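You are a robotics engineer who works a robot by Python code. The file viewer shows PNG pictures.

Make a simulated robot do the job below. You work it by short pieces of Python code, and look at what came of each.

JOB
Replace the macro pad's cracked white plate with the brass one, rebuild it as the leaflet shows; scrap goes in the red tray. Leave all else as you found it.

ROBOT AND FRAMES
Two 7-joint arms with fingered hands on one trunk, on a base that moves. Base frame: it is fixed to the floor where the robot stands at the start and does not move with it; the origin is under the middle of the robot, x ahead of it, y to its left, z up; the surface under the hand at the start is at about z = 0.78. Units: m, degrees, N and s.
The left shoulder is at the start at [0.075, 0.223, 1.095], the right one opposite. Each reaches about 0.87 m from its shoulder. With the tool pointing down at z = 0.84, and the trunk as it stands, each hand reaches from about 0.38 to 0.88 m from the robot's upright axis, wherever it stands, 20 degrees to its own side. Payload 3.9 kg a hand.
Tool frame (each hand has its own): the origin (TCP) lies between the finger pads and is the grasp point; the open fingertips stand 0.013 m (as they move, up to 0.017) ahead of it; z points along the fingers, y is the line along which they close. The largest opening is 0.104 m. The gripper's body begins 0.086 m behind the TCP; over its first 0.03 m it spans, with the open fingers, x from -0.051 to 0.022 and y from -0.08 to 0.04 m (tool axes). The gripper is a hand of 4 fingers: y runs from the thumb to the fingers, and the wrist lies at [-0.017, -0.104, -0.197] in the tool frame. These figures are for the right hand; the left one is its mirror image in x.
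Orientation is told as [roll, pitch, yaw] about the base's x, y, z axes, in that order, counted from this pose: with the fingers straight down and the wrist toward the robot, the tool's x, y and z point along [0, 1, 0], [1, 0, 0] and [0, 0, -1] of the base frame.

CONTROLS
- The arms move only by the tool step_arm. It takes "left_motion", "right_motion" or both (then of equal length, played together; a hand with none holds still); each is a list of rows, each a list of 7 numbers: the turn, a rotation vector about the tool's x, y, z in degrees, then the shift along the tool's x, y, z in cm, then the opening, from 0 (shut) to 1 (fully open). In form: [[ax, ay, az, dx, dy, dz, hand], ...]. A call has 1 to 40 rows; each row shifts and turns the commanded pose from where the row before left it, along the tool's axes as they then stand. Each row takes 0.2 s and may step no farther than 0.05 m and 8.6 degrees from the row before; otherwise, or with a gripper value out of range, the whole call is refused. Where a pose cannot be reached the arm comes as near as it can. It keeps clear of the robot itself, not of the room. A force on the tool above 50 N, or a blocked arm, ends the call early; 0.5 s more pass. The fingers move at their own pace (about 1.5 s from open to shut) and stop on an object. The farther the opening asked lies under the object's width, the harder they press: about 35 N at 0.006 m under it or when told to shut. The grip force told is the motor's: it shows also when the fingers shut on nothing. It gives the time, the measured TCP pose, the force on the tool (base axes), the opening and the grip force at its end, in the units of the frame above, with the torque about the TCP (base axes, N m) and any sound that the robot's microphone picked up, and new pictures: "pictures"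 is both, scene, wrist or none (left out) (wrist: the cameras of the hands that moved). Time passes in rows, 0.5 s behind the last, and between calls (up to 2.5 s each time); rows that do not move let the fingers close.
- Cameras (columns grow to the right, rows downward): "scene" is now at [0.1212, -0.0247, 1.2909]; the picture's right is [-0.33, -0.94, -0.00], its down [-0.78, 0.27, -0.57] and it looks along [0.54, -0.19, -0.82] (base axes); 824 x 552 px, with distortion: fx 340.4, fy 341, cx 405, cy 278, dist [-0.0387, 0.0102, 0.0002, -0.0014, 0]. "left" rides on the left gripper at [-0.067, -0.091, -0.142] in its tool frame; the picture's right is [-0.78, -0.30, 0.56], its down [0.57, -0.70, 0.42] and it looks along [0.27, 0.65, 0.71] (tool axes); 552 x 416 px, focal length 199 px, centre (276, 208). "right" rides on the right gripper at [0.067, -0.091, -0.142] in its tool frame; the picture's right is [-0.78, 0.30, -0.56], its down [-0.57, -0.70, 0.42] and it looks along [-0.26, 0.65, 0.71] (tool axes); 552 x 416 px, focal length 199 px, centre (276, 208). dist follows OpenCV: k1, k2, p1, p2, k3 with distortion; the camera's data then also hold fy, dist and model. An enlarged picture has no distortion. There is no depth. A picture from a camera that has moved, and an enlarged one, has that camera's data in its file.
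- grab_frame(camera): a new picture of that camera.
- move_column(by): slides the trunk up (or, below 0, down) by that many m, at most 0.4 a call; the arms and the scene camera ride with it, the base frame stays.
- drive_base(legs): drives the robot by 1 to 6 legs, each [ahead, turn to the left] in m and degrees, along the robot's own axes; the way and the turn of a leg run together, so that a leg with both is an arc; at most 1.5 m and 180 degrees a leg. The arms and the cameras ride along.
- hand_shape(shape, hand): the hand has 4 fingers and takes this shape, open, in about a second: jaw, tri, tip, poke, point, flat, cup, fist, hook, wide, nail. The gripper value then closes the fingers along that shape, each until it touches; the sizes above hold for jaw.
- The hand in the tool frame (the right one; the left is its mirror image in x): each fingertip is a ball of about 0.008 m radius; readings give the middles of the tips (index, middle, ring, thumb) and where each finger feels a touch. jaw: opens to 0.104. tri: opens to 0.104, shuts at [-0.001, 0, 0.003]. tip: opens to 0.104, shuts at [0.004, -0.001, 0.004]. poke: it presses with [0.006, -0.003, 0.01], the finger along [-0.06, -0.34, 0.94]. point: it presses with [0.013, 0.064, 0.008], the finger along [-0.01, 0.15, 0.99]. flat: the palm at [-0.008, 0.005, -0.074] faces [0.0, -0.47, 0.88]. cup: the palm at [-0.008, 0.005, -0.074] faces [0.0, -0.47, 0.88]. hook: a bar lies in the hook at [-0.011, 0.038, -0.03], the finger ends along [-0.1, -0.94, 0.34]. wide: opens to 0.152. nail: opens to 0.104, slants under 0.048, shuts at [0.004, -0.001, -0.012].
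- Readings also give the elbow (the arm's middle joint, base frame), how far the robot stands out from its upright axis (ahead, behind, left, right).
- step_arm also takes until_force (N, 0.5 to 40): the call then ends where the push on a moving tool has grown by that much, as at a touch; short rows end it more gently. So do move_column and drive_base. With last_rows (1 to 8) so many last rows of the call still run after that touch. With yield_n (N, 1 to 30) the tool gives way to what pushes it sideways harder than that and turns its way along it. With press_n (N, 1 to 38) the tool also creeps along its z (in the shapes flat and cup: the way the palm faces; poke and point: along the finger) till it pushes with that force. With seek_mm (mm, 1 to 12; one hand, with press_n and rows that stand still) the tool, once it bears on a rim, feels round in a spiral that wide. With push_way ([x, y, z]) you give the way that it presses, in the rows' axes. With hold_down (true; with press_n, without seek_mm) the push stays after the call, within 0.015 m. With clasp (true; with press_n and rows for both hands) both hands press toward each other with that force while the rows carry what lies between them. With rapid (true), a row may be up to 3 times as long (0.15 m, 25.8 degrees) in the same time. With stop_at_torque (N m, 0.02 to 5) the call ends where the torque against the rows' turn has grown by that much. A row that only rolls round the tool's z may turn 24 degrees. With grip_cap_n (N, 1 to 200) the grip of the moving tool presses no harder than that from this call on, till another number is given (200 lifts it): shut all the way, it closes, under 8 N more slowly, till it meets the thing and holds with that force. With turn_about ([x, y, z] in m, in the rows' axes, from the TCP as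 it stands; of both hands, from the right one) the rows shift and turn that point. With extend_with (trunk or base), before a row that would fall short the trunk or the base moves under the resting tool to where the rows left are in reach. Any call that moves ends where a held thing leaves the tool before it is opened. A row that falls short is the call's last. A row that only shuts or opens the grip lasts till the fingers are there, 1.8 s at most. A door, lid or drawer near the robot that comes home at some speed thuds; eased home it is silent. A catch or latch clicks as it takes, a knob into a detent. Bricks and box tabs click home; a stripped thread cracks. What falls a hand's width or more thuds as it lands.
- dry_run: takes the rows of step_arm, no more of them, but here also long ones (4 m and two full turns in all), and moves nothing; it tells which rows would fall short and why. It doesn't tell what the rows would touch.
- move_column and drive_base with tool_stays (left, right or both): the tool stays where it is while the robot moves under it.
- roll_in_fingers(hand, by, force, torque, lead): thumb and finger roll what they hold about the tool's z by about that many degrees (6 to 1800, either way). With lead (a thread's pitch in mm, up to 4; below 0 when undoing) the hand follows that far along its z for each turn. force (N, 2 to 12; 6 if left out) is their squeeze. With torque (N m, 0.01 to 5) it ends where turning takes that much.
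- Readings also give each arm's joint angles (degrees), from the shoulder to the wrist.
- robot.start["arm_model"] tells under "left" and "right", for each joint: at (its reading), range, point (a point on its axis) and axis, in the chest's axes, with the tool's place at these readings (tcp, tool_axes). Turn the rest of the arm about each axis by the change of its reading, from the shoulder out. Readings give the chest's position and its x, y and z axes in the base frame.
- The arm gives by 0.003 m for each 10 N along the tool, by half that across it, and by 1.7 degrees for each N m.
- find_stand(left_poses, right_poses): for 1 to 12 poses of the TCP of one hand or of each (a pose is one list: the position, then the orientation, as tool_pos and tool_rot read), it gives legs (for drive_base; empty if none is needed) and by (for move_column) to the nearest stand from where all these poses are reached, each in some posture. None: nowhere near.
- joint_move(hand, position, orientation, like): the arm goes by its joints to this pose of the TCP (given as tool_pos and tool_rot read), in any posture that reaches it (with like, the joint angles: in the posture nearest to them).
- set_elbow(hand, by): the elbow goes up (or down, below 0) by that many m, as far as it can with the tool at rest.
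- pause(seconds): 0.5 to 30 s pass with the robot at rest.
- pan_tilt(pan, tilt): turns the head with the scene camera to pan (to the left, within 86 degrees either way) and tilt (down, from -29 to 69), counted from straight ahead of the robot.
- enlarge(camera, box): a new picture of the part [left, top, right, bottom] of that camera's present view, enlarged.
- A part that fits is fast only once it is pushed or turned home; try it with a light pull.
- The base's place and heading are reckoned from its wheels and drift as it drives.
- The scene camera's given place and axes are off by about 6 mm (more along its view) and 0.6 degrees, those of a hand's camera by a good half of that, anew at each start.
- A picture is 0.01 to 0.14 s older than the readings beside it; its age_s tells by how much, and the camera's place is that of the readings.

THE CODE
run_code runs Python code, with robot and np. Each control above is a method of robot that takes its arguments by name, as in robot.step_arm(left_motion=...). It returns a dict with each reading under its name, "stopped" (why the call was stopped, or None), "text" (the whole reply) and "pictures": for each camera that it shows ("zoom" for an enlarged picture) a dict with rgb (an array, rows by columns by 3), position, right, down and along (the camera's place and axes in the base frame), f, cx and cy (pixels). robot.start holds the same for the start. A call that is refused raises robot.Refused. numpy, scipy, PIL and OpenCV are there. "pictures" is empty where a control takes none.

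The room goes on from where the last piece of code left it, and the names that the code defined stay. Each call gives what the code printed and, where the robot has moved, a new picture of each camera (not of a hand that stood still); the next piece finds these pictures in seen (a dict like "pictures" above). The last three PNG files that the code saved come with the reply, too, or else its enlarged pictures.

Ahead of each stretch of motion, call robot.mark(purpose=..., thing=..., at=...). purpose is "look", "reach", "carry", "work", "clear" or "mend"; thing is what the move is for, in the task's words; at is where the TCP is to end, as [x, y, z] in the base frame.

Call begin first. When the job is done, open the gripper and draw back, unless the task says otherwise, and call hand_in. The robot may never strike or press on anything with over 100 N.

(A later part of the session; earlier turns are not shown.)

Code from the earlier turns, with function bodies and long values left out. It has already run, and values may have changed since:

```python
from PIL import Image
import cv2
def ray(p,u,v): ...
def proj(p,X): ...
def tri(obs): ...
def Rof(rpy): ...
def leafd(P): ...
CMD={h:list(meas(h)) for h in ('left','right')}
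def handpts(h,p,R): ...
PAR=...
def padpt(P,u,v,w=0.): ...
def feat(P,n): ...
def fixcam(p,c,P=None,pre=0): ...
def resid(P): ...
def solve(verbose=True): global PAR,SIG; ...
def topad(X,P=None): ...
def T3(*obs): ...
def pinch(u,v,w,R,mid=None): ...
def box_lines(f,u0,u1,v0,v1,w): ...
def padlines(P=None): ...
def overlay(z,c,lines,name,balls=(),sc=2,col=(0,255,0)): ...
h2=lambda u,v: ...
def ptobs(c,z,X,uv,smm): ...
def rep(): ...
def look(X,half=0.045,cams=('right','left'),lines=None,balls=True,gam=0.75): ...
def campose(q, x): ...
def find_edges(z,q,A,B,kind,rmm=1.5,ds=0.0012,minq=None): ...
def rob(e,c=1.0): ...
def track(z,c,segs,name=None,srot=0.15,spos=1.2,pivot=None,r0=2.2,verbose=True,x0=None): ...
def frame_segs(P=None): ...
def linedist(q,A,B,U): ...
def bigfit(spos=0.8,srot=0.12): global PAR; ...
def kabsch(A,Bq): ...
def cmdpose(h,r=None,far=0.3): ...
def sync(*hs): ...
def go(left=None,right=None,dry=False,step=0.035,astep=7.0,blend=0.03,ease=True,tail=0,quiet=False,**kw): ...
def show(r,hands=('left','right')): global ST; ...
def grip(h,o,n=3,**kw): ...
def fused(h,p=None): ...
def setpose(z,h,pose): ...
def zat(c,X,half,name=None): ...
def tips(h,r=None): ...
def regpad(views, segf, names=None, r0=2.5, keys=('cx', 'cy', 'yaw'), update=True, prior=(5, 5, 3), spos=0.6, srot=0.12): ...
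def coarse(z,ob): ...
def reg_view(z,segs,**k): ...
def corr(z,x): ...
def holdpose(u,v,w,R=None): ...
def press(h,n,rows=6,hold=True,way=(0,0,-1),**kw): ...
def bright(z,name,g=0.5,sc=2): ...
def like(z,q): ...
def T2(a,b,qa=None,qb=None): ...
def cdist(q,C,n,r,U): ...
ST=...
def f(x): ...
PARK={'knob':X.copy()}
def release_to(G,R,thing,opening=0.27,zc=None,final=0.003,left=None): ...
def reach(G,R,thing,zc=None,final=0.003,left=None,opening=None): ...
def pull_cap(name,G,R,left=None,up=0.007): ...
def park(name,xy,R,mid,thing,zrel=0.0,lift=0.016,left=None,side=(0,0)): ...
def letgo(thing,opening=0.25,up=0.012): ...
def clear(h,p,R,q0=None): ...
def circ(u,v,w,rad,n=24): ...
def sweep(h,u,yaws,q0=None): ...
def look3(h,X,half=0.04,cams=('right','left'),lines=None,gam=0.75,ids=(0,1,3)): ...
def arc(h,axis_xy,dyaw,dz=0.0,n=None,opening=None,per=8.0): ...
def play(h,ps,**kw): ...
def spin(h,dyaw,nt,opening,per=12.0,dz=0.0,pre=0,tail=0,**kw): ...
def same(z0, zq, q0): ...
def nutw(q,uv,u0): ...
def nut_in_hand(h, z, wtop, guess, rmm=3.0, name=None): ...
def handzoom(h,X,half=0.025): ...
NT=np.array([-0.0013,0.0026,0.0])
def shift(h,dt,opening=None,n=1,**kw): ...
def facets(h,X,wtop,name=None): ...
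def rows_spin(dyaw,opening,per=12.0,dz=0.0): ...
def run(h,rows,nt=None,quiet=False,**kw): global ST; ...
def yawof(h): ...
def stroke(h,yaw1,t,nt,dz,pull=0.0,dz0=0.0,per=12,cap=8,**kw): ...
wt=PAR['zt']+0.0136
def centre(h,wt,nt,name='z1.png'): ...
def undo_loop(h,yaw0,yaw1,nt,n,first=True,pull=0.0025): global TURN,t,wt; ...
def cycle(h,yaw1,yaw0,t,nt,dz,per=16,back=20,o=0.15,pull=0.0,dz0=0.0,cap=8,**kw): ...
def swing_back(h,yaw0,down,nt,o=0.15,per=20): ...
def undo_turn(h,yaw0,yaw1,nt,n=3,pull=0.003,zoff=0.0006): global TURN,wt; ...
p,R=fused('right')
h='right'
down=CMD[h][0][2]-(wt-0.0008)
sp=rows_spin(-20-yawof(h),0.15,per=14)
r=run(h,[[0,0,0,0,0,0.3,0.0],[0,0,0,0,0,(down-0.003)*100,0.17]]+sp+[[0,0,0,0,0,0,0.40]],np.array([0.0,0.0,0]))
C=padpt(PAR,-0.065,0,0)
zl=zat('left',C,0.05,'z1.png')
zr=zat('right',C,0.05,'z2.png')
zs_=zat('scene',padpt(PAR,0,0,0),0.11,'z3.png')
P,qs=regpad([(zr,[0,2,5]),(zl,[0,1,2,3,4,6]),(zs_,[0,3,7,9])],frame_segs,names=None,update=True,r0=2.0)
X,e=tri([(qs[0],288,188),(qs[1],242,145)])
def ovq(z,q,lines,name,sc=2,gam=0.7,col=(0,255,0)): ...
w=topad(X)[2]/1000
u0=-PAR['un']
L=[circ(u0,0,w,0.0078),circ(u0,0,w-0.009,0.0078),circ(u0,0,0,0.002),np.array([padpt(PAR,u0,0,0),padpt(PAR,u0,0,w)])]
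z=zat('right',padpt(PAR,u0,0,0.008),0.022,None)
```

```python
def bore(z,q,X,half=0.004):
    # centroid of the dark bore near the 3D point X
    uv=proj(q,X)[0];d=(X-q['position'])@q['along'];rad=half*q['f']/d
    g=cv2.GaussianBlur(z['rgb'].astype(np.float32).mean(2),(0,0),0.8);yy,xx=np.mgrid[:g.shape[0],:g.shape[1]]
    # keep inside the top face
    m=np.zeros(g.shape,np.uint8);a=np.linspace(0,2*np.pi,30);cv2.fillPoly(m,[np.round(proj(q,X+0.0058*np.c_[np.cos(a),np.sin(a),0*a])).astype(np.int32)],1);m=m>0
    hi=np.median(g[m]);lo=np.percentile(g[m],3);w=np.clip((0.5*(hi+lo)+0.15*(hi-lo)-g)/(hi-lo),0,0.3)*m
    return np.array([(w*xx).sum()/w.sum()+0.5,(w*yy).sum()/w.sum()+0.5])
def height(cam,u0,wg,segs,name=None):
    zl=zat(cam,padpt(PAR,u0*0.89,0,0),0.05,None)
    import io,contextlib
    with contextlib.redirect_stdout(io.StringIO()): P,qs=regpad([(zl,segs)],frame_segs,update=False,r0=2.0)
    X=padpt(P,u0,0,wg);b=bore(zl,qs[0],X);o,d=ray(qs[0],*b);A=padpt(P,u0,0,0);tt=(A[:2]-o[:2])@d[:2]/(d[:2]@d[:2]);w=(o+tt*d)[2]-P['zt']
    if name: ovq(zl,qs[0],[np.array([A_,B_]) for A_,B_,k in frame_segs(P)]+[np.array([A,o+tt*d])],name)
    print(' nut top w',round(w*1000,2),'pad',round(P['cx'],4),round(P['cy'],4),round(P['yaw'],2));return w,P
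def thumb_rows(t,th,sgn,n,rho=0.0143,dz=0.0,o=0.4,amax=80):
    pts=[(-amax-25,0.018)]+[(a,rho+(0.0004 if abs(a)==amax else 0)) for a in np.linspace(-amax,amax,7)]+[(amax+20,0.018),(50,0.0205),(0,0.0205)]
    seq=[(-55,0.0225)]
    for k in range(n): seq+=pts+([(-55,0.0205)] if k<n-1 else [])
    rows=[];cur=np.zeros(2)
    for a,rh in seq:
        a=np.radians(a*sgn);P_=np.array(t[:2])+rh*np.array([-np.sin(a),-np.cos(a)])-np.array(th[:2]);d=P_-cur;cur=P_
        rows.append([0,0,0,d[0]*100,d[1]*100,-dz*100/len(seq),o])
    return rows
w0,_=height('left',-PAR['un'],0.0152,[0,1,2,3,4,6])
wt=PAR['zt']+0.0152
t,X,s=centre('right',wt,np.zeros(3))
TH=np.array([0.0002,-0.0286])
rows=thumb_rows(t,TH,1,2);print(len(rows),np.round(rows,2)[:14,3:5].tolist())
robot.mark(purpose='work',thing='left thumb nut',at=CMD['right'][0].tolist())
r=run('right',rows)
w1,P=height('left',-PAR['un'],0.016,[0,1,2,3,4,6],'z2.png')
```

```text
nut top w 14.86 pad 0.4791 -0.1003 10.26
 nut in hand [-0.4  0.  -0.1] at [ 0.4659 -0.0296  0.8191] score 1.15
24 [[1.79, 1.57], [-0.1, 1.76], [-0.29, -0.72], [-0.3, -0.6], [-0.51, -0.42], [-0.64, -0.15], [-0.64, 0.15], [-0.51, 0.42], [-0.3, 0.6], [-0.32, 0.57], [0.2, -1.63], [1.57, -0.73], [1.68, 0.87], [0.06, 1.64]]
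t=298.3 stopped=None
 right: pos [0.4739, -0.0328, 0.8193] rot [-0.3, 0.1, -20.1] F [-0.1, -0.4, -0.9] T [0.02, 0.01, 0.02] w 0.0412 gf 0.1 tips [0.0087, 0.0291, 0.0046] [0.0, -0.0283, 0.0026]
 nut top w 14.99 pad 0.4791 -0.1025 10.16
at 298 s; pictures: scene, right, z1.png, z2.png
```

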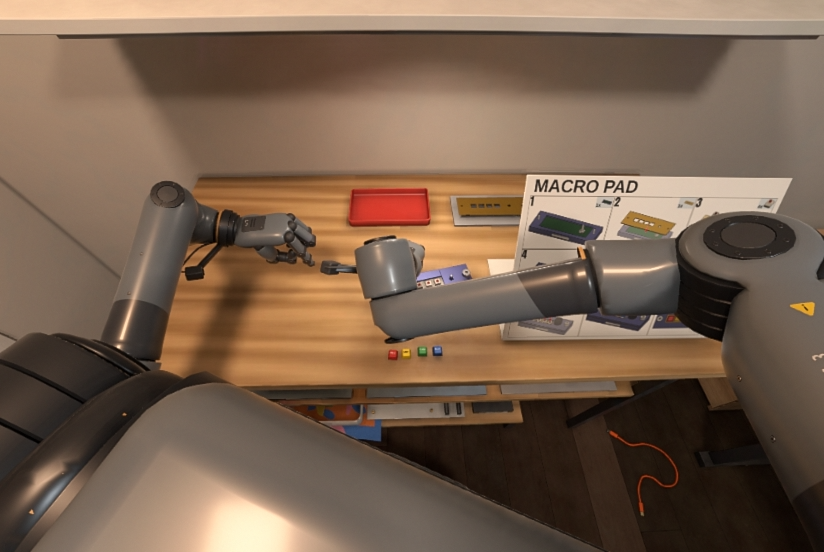

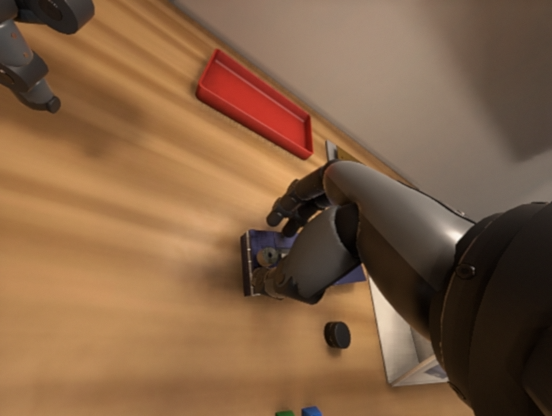

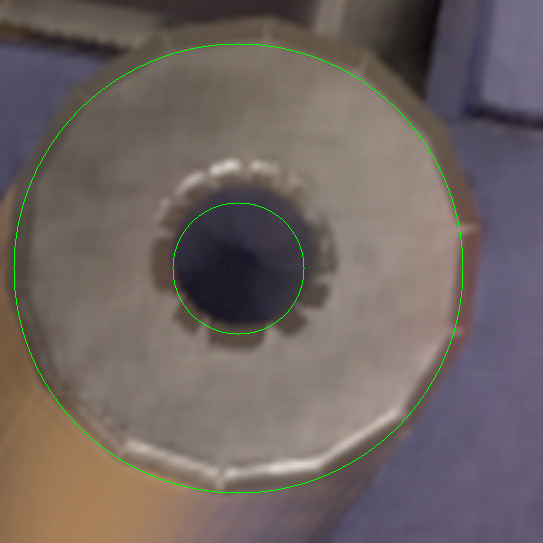

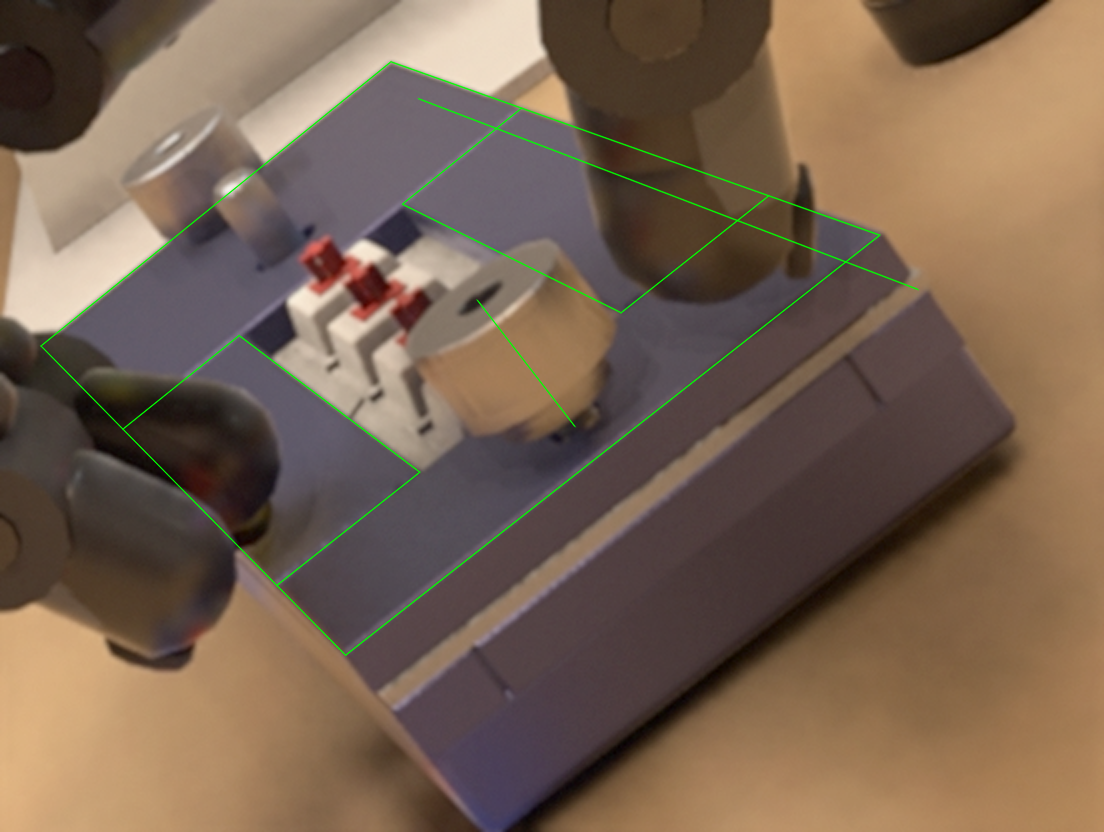

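```python
Image.open('z1.png').save('za.png')
p,R=CMD['right'];g=np.array([0.4659,-0.0296,wt]);z=handzoom('right',g);print(nut_in_hand('right',z,wt,g,4.0,'zb.png'))
a=np.array(Image.open('za.png'));b=np.array(Image.open('zb.png'));Image.fromarray(np.hstack([a,b])).save('z1.png')
zs=look3('right',g+[-0.008,0.003,-0.004],0.028,lines=[circ(-PAR['un'],0,0.0152,0.0078)],ids=(3,))
```

```text
(array([ 0.0006, -0.0087, -0.    ]), array([ 0.466 , -0.0288,  0.8191]), 0.7910025119781494)
at 298 s; pictures: zb.png, z1.png, z2.png
```

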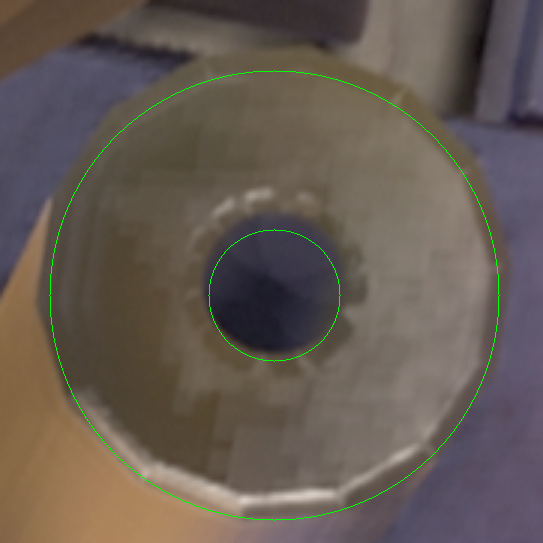

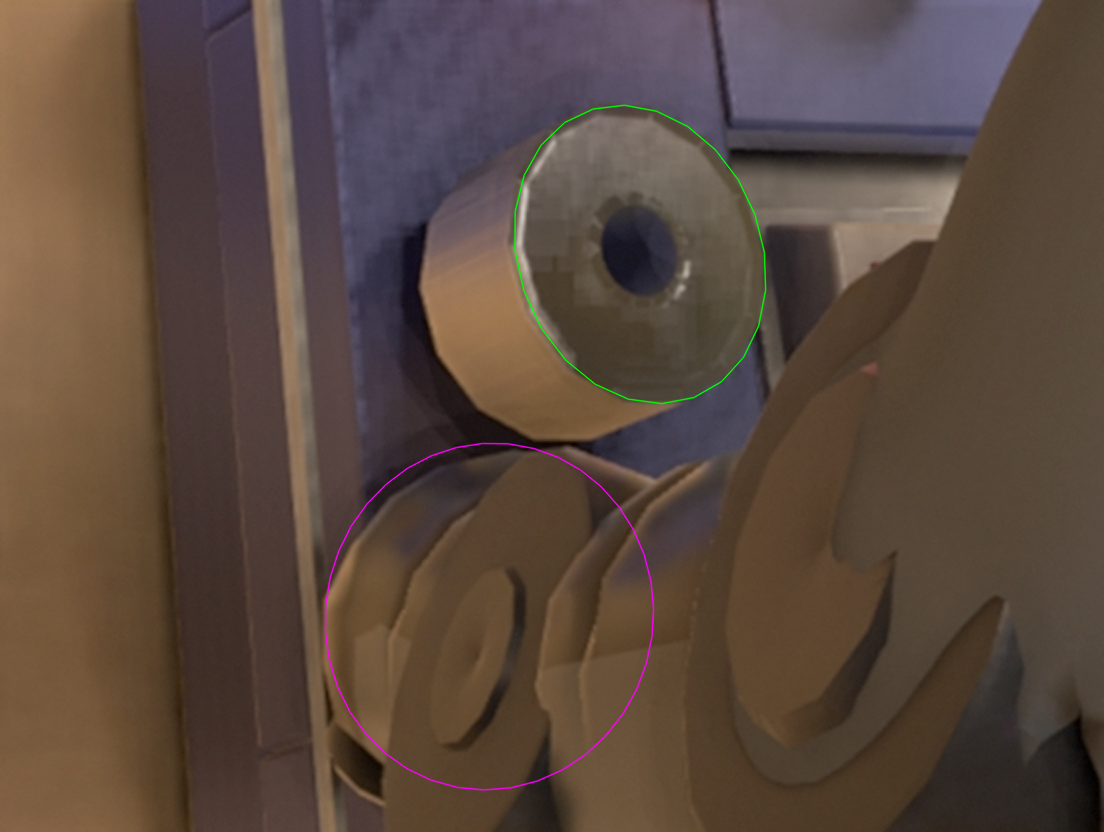

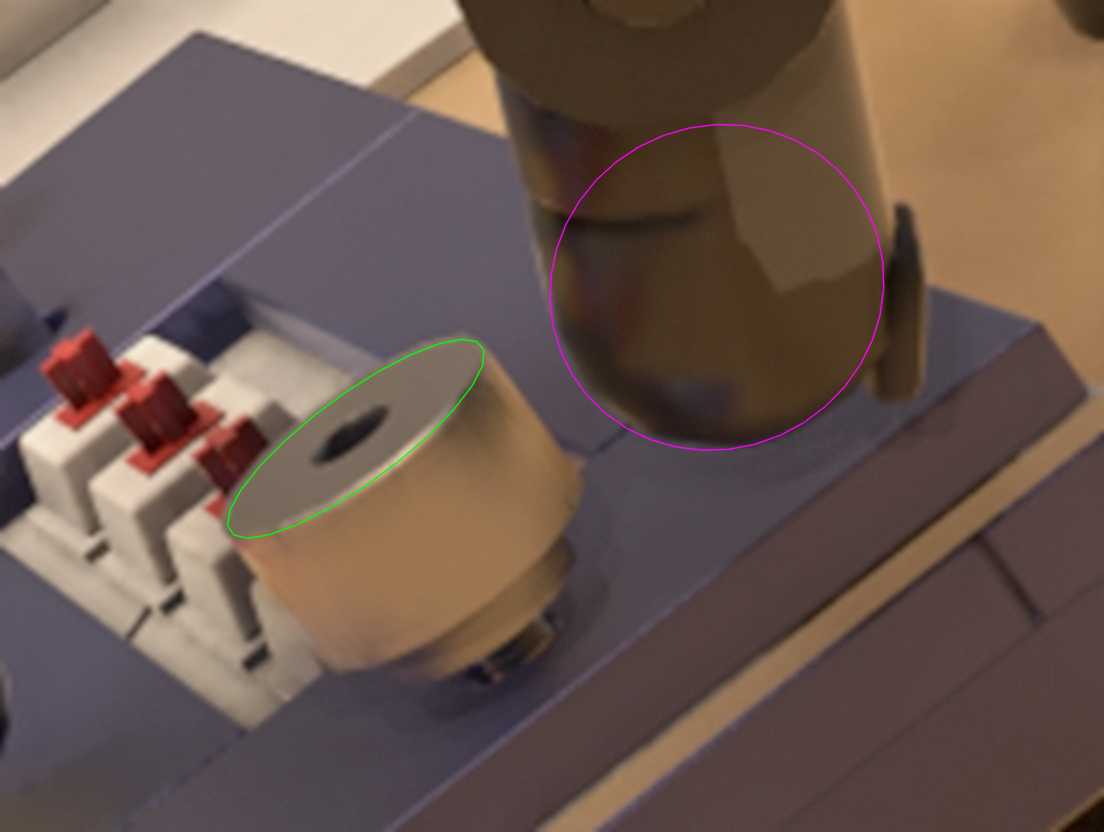

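```python
Image.fromarray(np.hstack([a,b])).save('z3.png')
```

```text
at 298 s; pictures: z3.png
```

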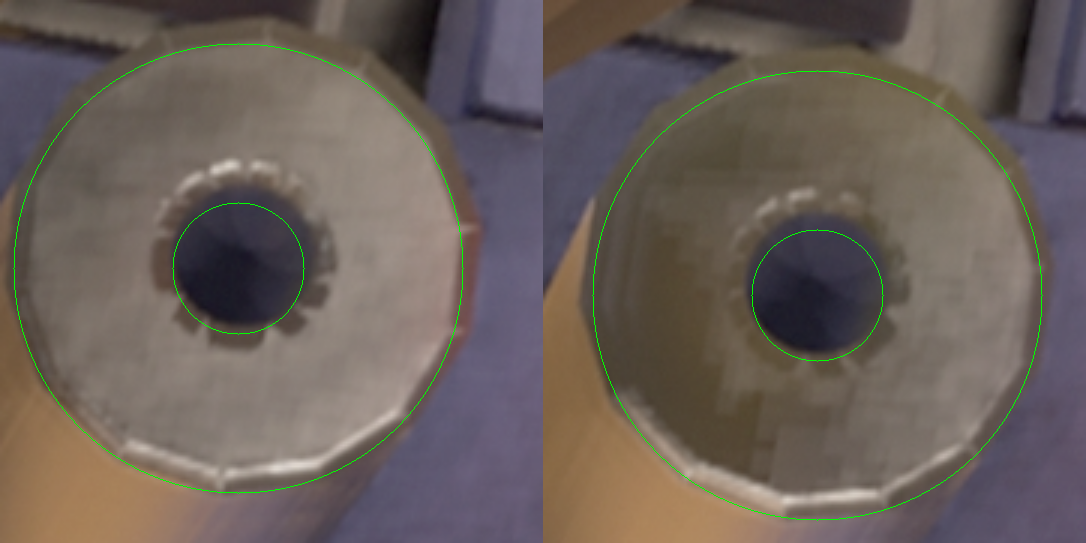

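```python
t,X,s=centre('right',wt,np.array([0,-0.0085]))
d=t[:2]-NT[:2];dz=CMD['right'][0][2]-(PAR['zt']+0.015+0.0002)
rows=[[0,0,0,d[0]*50,d[1]*50,dz*50,0.30],[0,0,0,d[0]*50,d[1]*50,dz*50,0.20],[0,0,0,0,0,0,0.0],[0,0,0,0,0,0,0.0],[0,0,0,0,0,0,0.0]]
r=run('right',rows,grip_cap_n=7);print(r['right_fingertips'])
r=run('right',rows_spin(40,0.0,per=9,dz=0.003)+[[0,0,0,0,0,0,0.0]]*3,NT)
zs=look3('right',padpt(PAR,-PAR['un'],0,0.01),0.028,lines=[circ(-PAR['un'],0,0.015,0.0078)],ids=())
```

```text
nut in hand [ 0.3 -8.3 -0. ] at [ 0.4663 -0.0293  0.8191] score 0.8
t=300.8 stopped=None
 right: pos [0.4659, -0.028, 0.8206] rot [-0.1, 0.1, -19.8] F [0.8, 0.7, 0.3] T [0.03, -0.04, -0.01] w 0.006 gf 5.0 tips [0.0081, 0.0098, 0.0054] [0.0, -0.0139, 0.0025]
 extra {'left_mean force': [-0.2, -0.09, -0.14], 'right_mean force': [1.26, -0.09, 0.21], 'right_touch': [[0.0041, 0.0052, 0.0053], [-0.0054, 0.0043, 0.0044], None, [-0.0018, -0.0079, 0.0034]]}
[[0.0081, 0.0098, 0.0054], [-0.0105, 0.0089, 0.0041], [-0.0301, -0.0074, -0.0585], [0.0, -0.0139, 0.0025]]
t=302.9 stopped=None
 right: pos [0.4637, -0.028, 0.8216] rot [-0.1, -0.2, 20.0] F [0.8, 1.7, 0.2] T [0.03, -0.01, -0.01] w 0.0061 gf 7.2 tips [0.0081, 0.0098, 0.0054] [0.0, -0.0139, 0.0025]
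 extra {'left_mean force': [-0.07, -0.34, 0.1], 'right_mean force': [-0.05, 2.61, -0.39], 'right_touch': [[0.0046, 0.0045, 0.0045], [-0.0065, 0.0049, 0.0036], None, [-0.0009, -0.0073, 0.0026]]}
at 303 s; pictures: scene, right, z1.png, z2.png
```

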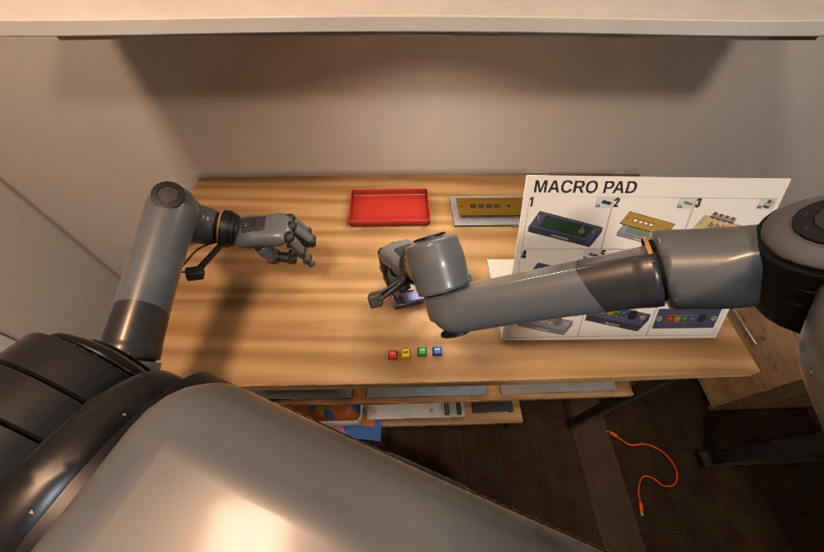

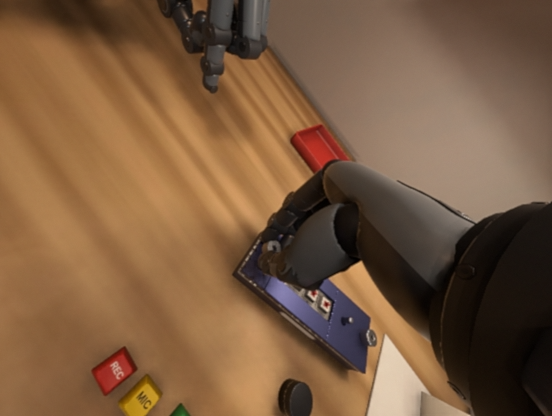

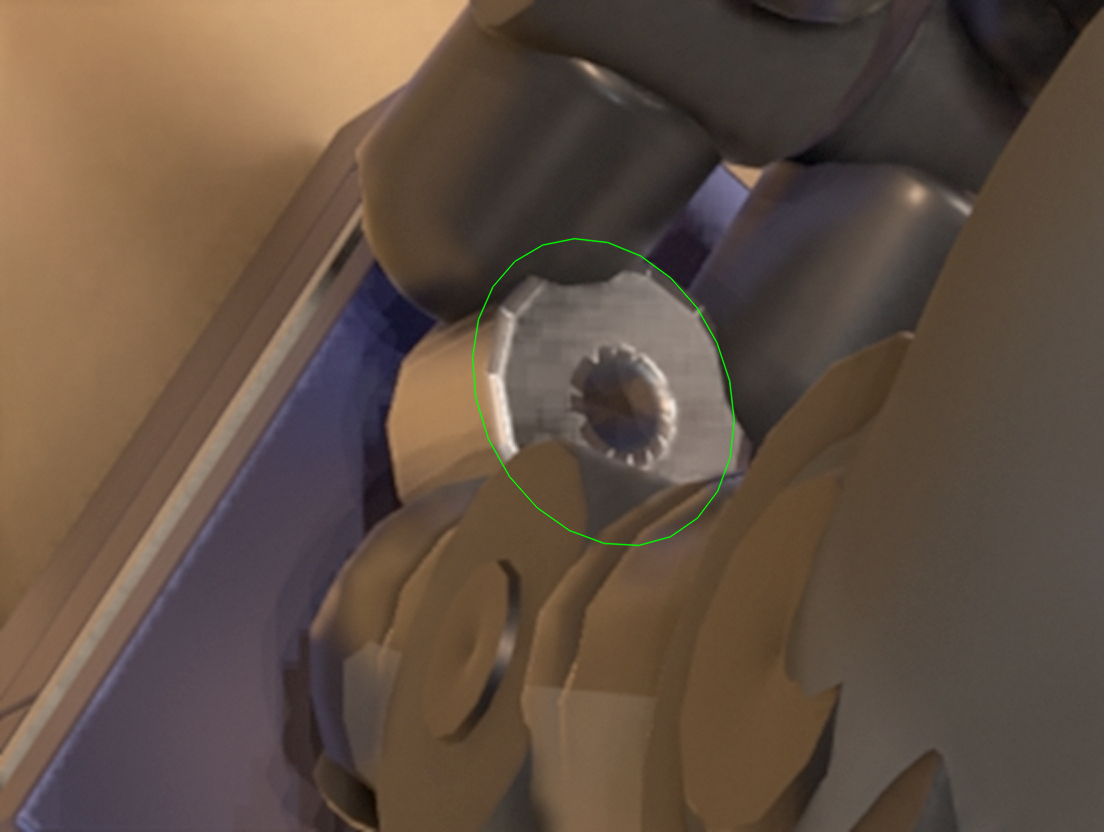

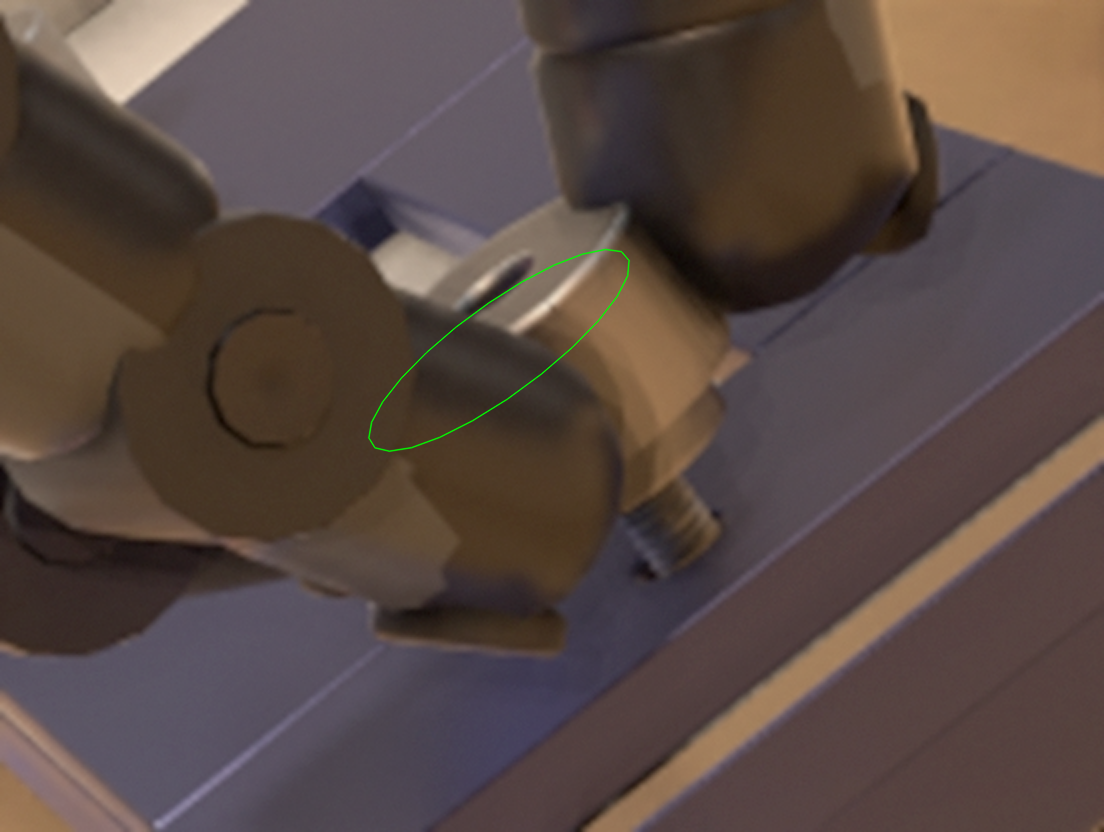

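```python
p0=CMD['right'][0].copy();R1=Rof([0,0,-10])
NH=np.array([-0.0013,0.0003,0.0])
Gp=np.array([0.392,-0.030,0])-R1@NH;Gp[2]=0.780+0.0135
robot.mark(purpose='carry',thing='left thumb nut',at=Gp.tolist())
r=go(right=[(p0+[0,0.001,0.008],None)],step=0.004,ease=False)
r=go(right=[(p0+[0,0.001,0.016],None),(np.array([Gp[0]+0.005,Gp[1],0.828]),R1),(Gp+[0,0,0.003],R1)],step=0.02,blend=0.015)
print(r['right_fingertips'])
p,R=CMD['right'];zs=look3('right',p+[0,0,-0.008],0.028,ids=())
```

```text
t=303.8 stopped=None
 right: pos [0.4646, -0.0274, 0.8292] rot [-0.3, -0.1, 19.9] F [0.1, 0.7, -0.9] T [0.0, 0.0, -0.03] w 0.0065 gf 6.6 tips [0.0081, 0.0098, 0.0054] [0.0, -0.0139, 0.0025]
 extra {'right_touch': [[0.0038, 0.0048, 0.0039], [-0.0058, 0.0051, 0.003], None, [-0.0011, -0.0081, 0.003]]}
  right cmd-aim [-0. -0.  0.] cam-cmd [ 0.2  0.  -0.6] read-cmd [ 0.9  0.8 -1.2] rot cam-cmd [-0.08 -0.1  -0.09]
t=305.9 stopped=None
 right: pos [0.3925, -0.0282, 0.7971] rot [0.2, 0.1, -10.0] F [-0.8, -0.3, 0.1] T [0.0, -0.04, 0.03] w 0.0057 gf 7.0 tips [0.0072, 0.0088, 0.0045] [-0.0012, -0.0141, 0.0031]
 extra {'right_touch': [[0.0041, 0.0051, 0.0045], [-0.0065, 0.0043, 0.0037], None, [-0.002, -0.0083, 0.0027]]}
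  right cmd-aim [-0.   0.1  0.2] cam-cmd [-0.   0.5  0.8] read-cmd [0.6 0.4 0.4] rot cam-cmd [ 0.22 -0.02  0.2 ]
[[0.0072, 0.0088, 0.0045], [-0.0108, 0.009, 0.0041], [-0.0301, -0.0045, -0.0635], [-0.0012, -0.0141, 0.0031]]
at 306 s; pictures: scene, right, z1.png, z2.png
```

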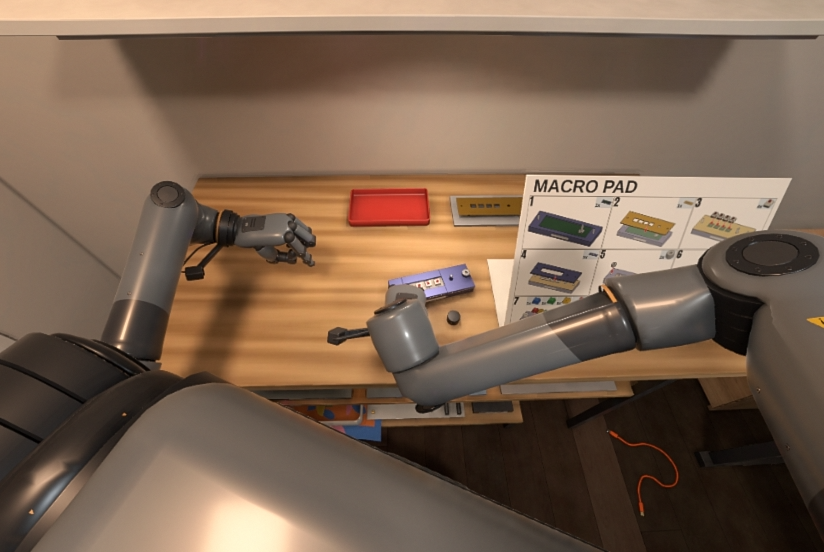

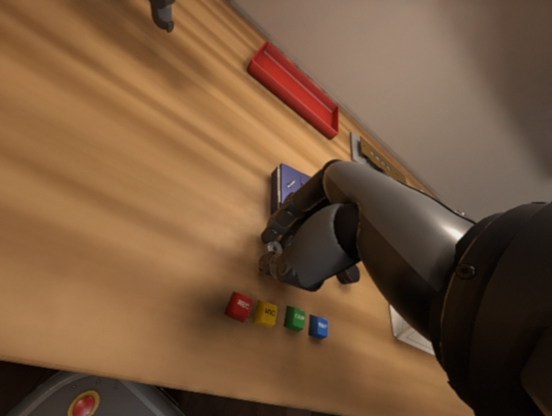

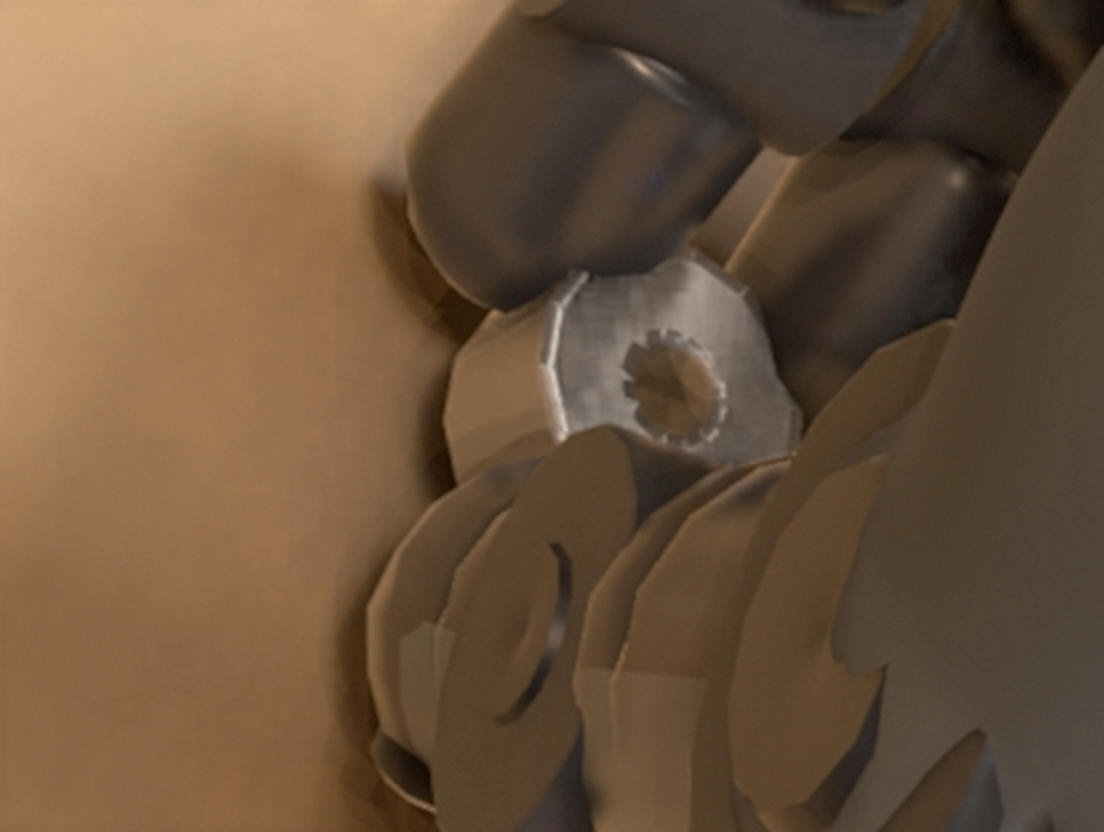

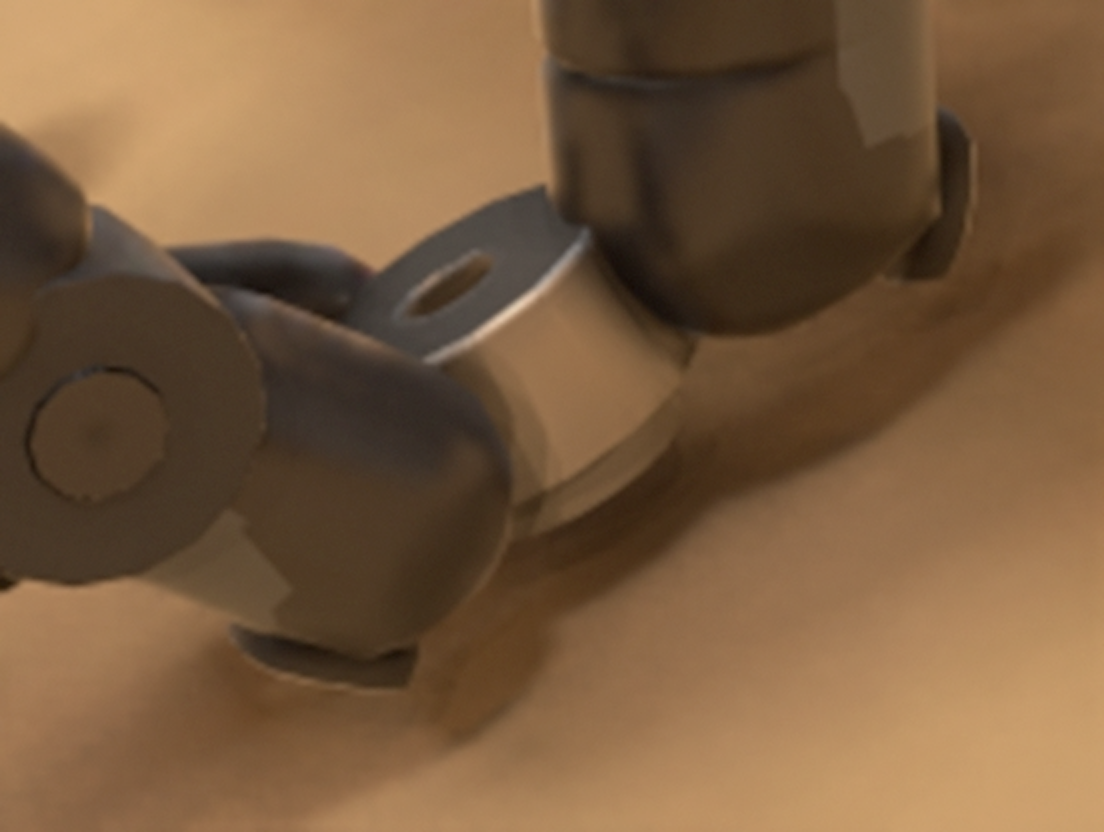

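```python
X,e=tri([(fixcam(zs[0],'right'),672/2,388/2),(fixcam(zs[1],'left'),447/2,285/2)]);p,R=fused('right');print(X,e,R.T@(X-p)*1000)
dz=min(0.004,X[2]-0.7922);print(dz)
r=go(right=[(CMD['right'][0]+[0,0,-dz],None)],step=0.003)
robot.mark(purpose='clear',thing='left thumb nut',at=(CMD['right'][0]+[0,0,0.03]).tolist())
r=grip('right',0.17,1)
PARK['nutL']=dict(cmd=[CMD['right'][0].copy(),CMD['right'][1].copy()],xy=X[:2].copy())
p,R=CMD['right'];zs=look3('right',p+[0,0,-0.008],0.028,ids=())
```

```text
[ 0.392  -0.0308  0.7963] [0.13, 0.13] [-2.4637  0.3136  0.7617]
0.004
t=306.8 stopped=None
 right: pos [0.3935, -0.0272, 0.7925] rot [0.2, 0.1, -9.9] F [-0.2, -0.7, 1.4] T [0.01, -0.03, 0.01] w 0.0057 gf 7.1 tips [0.0072, 0.0088, 0.0045] [-0.0012, -0.0141, 0.0031]
 extra {'right_touch': [[0.0059, 0.0053, 0.0066], [-0.006, 0.0051, 0.0037], None, [-0.0023, -0.0071, 0.003]]}
  right cmd-aim [ 0.1  0.  -0.1] cam-cmd [-1.8 -0.6  1. ] read-cmd [ 1.5  1.3 -0.2] rot cam-cmd [0.19 0.08 0.1 ]
t=308.3 stopped=None
 right: pos [0.3934, -0.0272, 0.7923] rot [0.2, 0.1, -9.9] F [-0.5, 0.2, 0.1] T [0.01, 0.01, -0.04] w 0.0202 gf 0.0 tips [0.0078, 0.0157, 0.0046] [-0.0017, -0.0203, 0.0024]
 extra {'left_mean force': [-0.28, 0.06, 0.05], 'right_mean force': [-0.24, -0.07, 1.0], 'right_touch': [[0.0125, 0.0168, 0.0131], None, None, None]}
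at 308 s; pictures: scene, right, z1.png, z2.png
```

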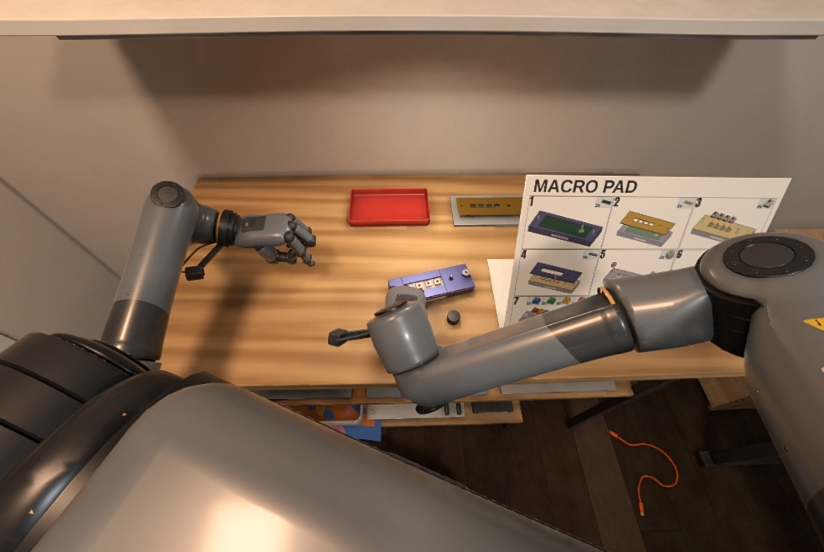

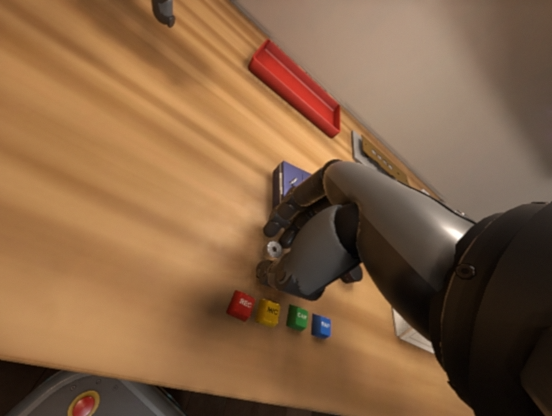

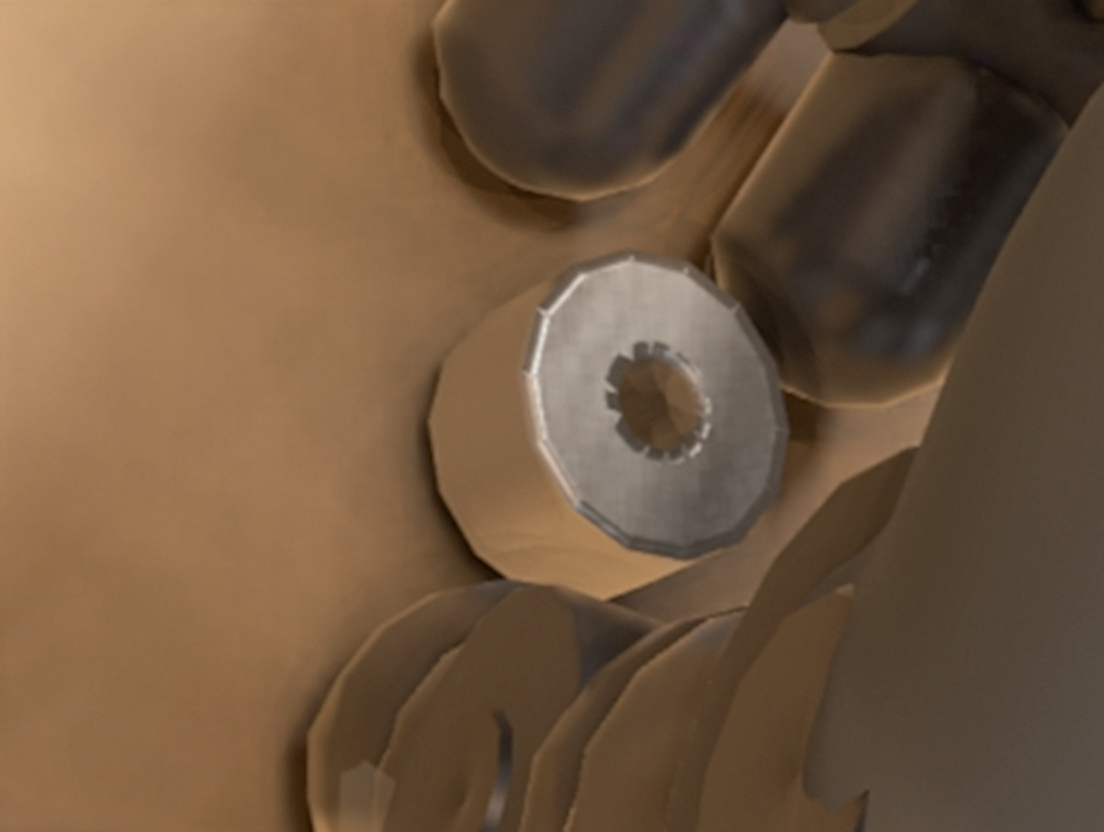

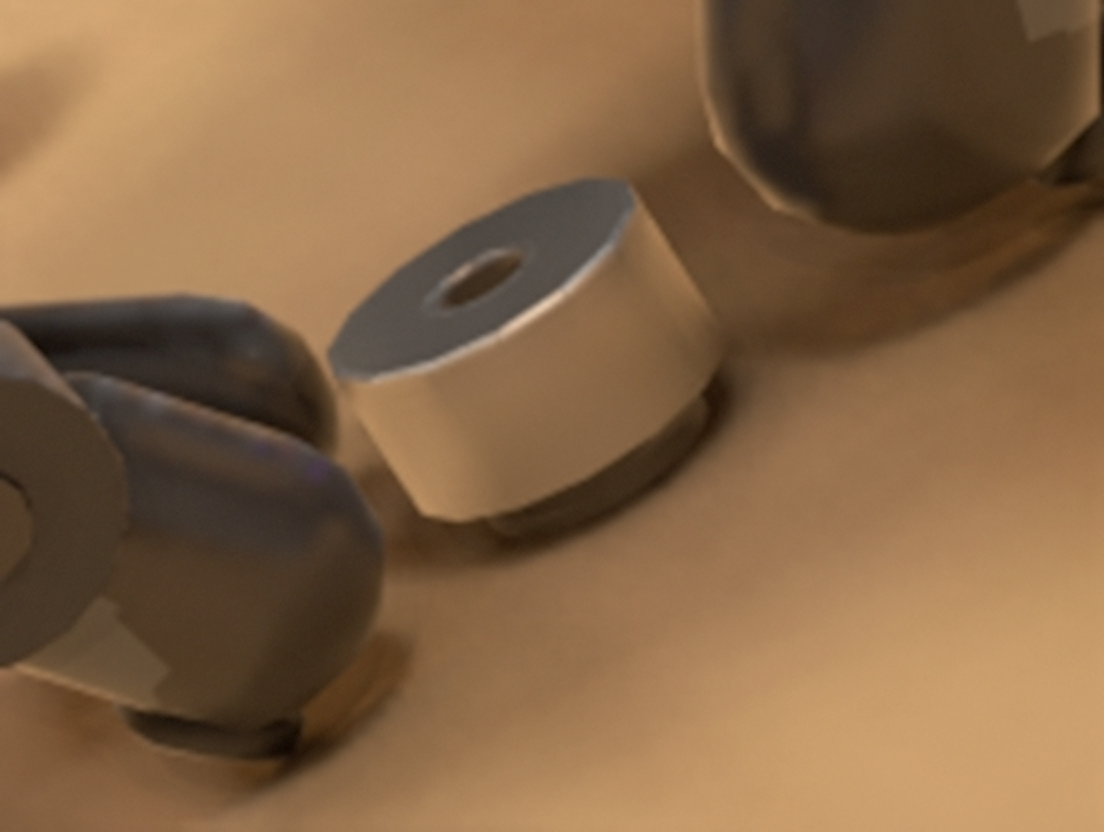

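```python
zs_=zat('scene',padpt(PAR,0,0,0),0.11,None)
P,qs=regpad([(zs_,[0,1,3,6,7,9,10])],frame_segs,names=['z1.png'],update=True,r0=2.0)
NR=padpt(PAR,PAR['un'],0,0);print(NR,ST['right_elbow'],ST['right_joint angles'])
for yaw in (-70,-60,-50,-40,-30,-20,-10,0):
    R=Rof([0,0,yaw]);p=NR+[0,0,0.0125]-R@NT
    c=clear('right',p,R);m=9
    for a in np.arange(-105,106,15):
        rh=0.0143 if abs(a)<85 else 0.018
        for rr in (rh,0.0205 if abs(a)<60 else rh):
            d=np.r_[rr*np.array([-np.sin(np.radians(a)),-np.cos(np.radians(a))])-TH,0];m=min(m,leafd(handpts('right',NR+[0,0,0.0125]+R@d,R)))
    hp=handpts('right',p,R);k=np.argmin([leafd(x) for x in hp])
    print(yaw,c['hand'],k,c['fore'],c['wrist'],c['elbow'],c['q'],'spin',round(m,3))
```

```text
scene [ 0.01  0.    0.42 -0.02 -0.05 -0.  ] 0(94):0.15 1(91):-0.02 3(38):-0.07 6(14):0.02 7(14):0.04 9(66):-0.02 10(90):-0.07
 fit {'cx': np.float64(478.09), 'cy': np.float64(-101.59), 'yaw': np.float64(10.83)} change [-0.73 -0.1   0.72]
[ 0.4919 -0.1735  0.8039] [0.2341, -0.3456, 1.1305] [80.8, 16.3, -108.7, 113.1, 27.9, -75.5, 118.2]
-70 0.02 6 0.127 0.122 [ 0.231 -0.342  1.112] [ 76.  16. -93.  90.  51. -98. 139.] spin 0.013
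-60 0.028 6 0.13 0.115 [ 0.227 -0.357  1.122] [ 78.  19. -96.  95.  47. -92. 133.] spin 0.025
-50 0.037 6 0.13 0.106 [ 0.222 -0.372  1.133] [ 79.  23. -99.  99.  44. -86. 127.] spin 0.037
-40 0.047 6 0.128 0.097 [ 0.216 -0.385  1.144] [  80.   26. -101.  102.   41.  -79.  122.] spin 0.034
-30 0.056 6 0.123 0.087 [ 0.21  -0.398  1.155] [  82.   29. -104.  105.   38.  -72.  116.] spin 0.02
-20 0.042 3 0.115 0.076 [ 0.203 -0.409  1.166] [  83.   32. -106.  106.   35.  -64.  110.] spin 0.008
-10 0.026 3 0.104 0.065 [ 0.197 -0.417  1.177] [  85.   35. -109.  107.   32.  -55.  103.] spin 0.002
0 0.01 3 0.093 0.053 [ 0.192 -0.423  1.189] [  87.   37. -111.  107.   31.  -46.   97.] spin 0.002
at 308 s; pictures: z1.png
```

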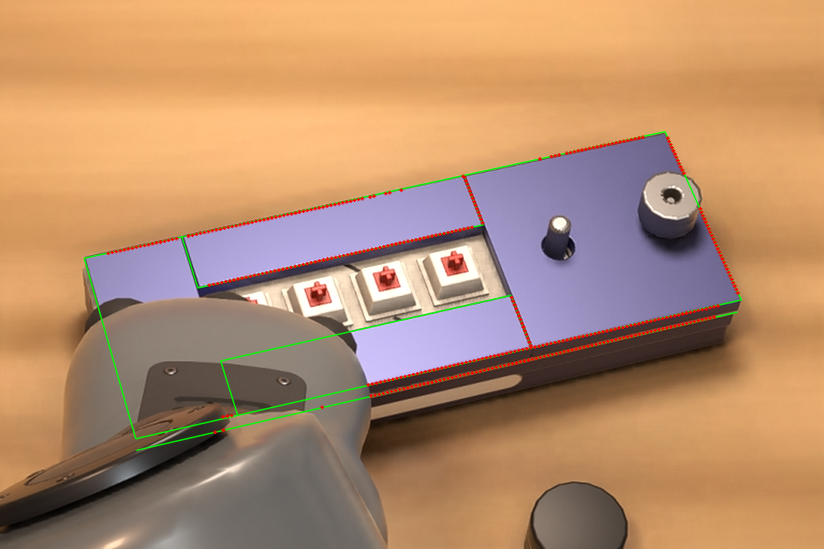

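```python
R0=Rof([0,0,-55]);wt=PAR['zt']+0.0120
G=np.array([NR[0],NR[1],wt+0.0018])-R0@NT;p0=CMD['right'][0].copy()
robot.mark(purpose='reach',thing='right thumb nut',at=G.tolist())
wr=[(p0+[0,0,0.03],None),(np.array([0.43,-0.085,0.842]),Rof([0,0,-32])),(G+[0,0,0.022],R0),(G+[0,0,0.012],R0)]
d=go(right=wr,dry=True,step=0.025,blend=0.015)
if 'every row' in d['text']:
    r=go(right=wr,step=0.025,blend=0.015);print(r['right_elbow'])
    t,X,s=centre('right',wt,NT,None)
    zs=look3('right',NR+[0,0,0.012],0.035,lines=[circ(PAR['un'],0,0.012,0.0078)],ids=())
```

```text
11 every row is in reach
t=310.9 stopped=None
 right: pos [0.4917, -0.1706, 0.8287] rot [0.0, -0.1, -55.1] F [0.4, 0.2, 0.3] T [0.01, 0.01, -0.01] w 0.0176 gf 0.1 tips [0.008, 0.0168, 0.0035] [-0.0002, -0.0177, 0.0029]
  right cmd-aim [ 0.1  0.2 -0.1] cam-cmd [-0.6  0.8 -1.6] read-cmd [ 0.2 -0.1 -0.9] rot cam-cmd [ 0.06 -0.06 -0.13]
[0.2241, -0.367, 1.1349]
 nut in hand [-1.8  2.3 13. ] at [ 0.4913 -0.1733  0.8159] score 0.74
at 311 s; pictures: scene, right, z1.png, z2.png
```

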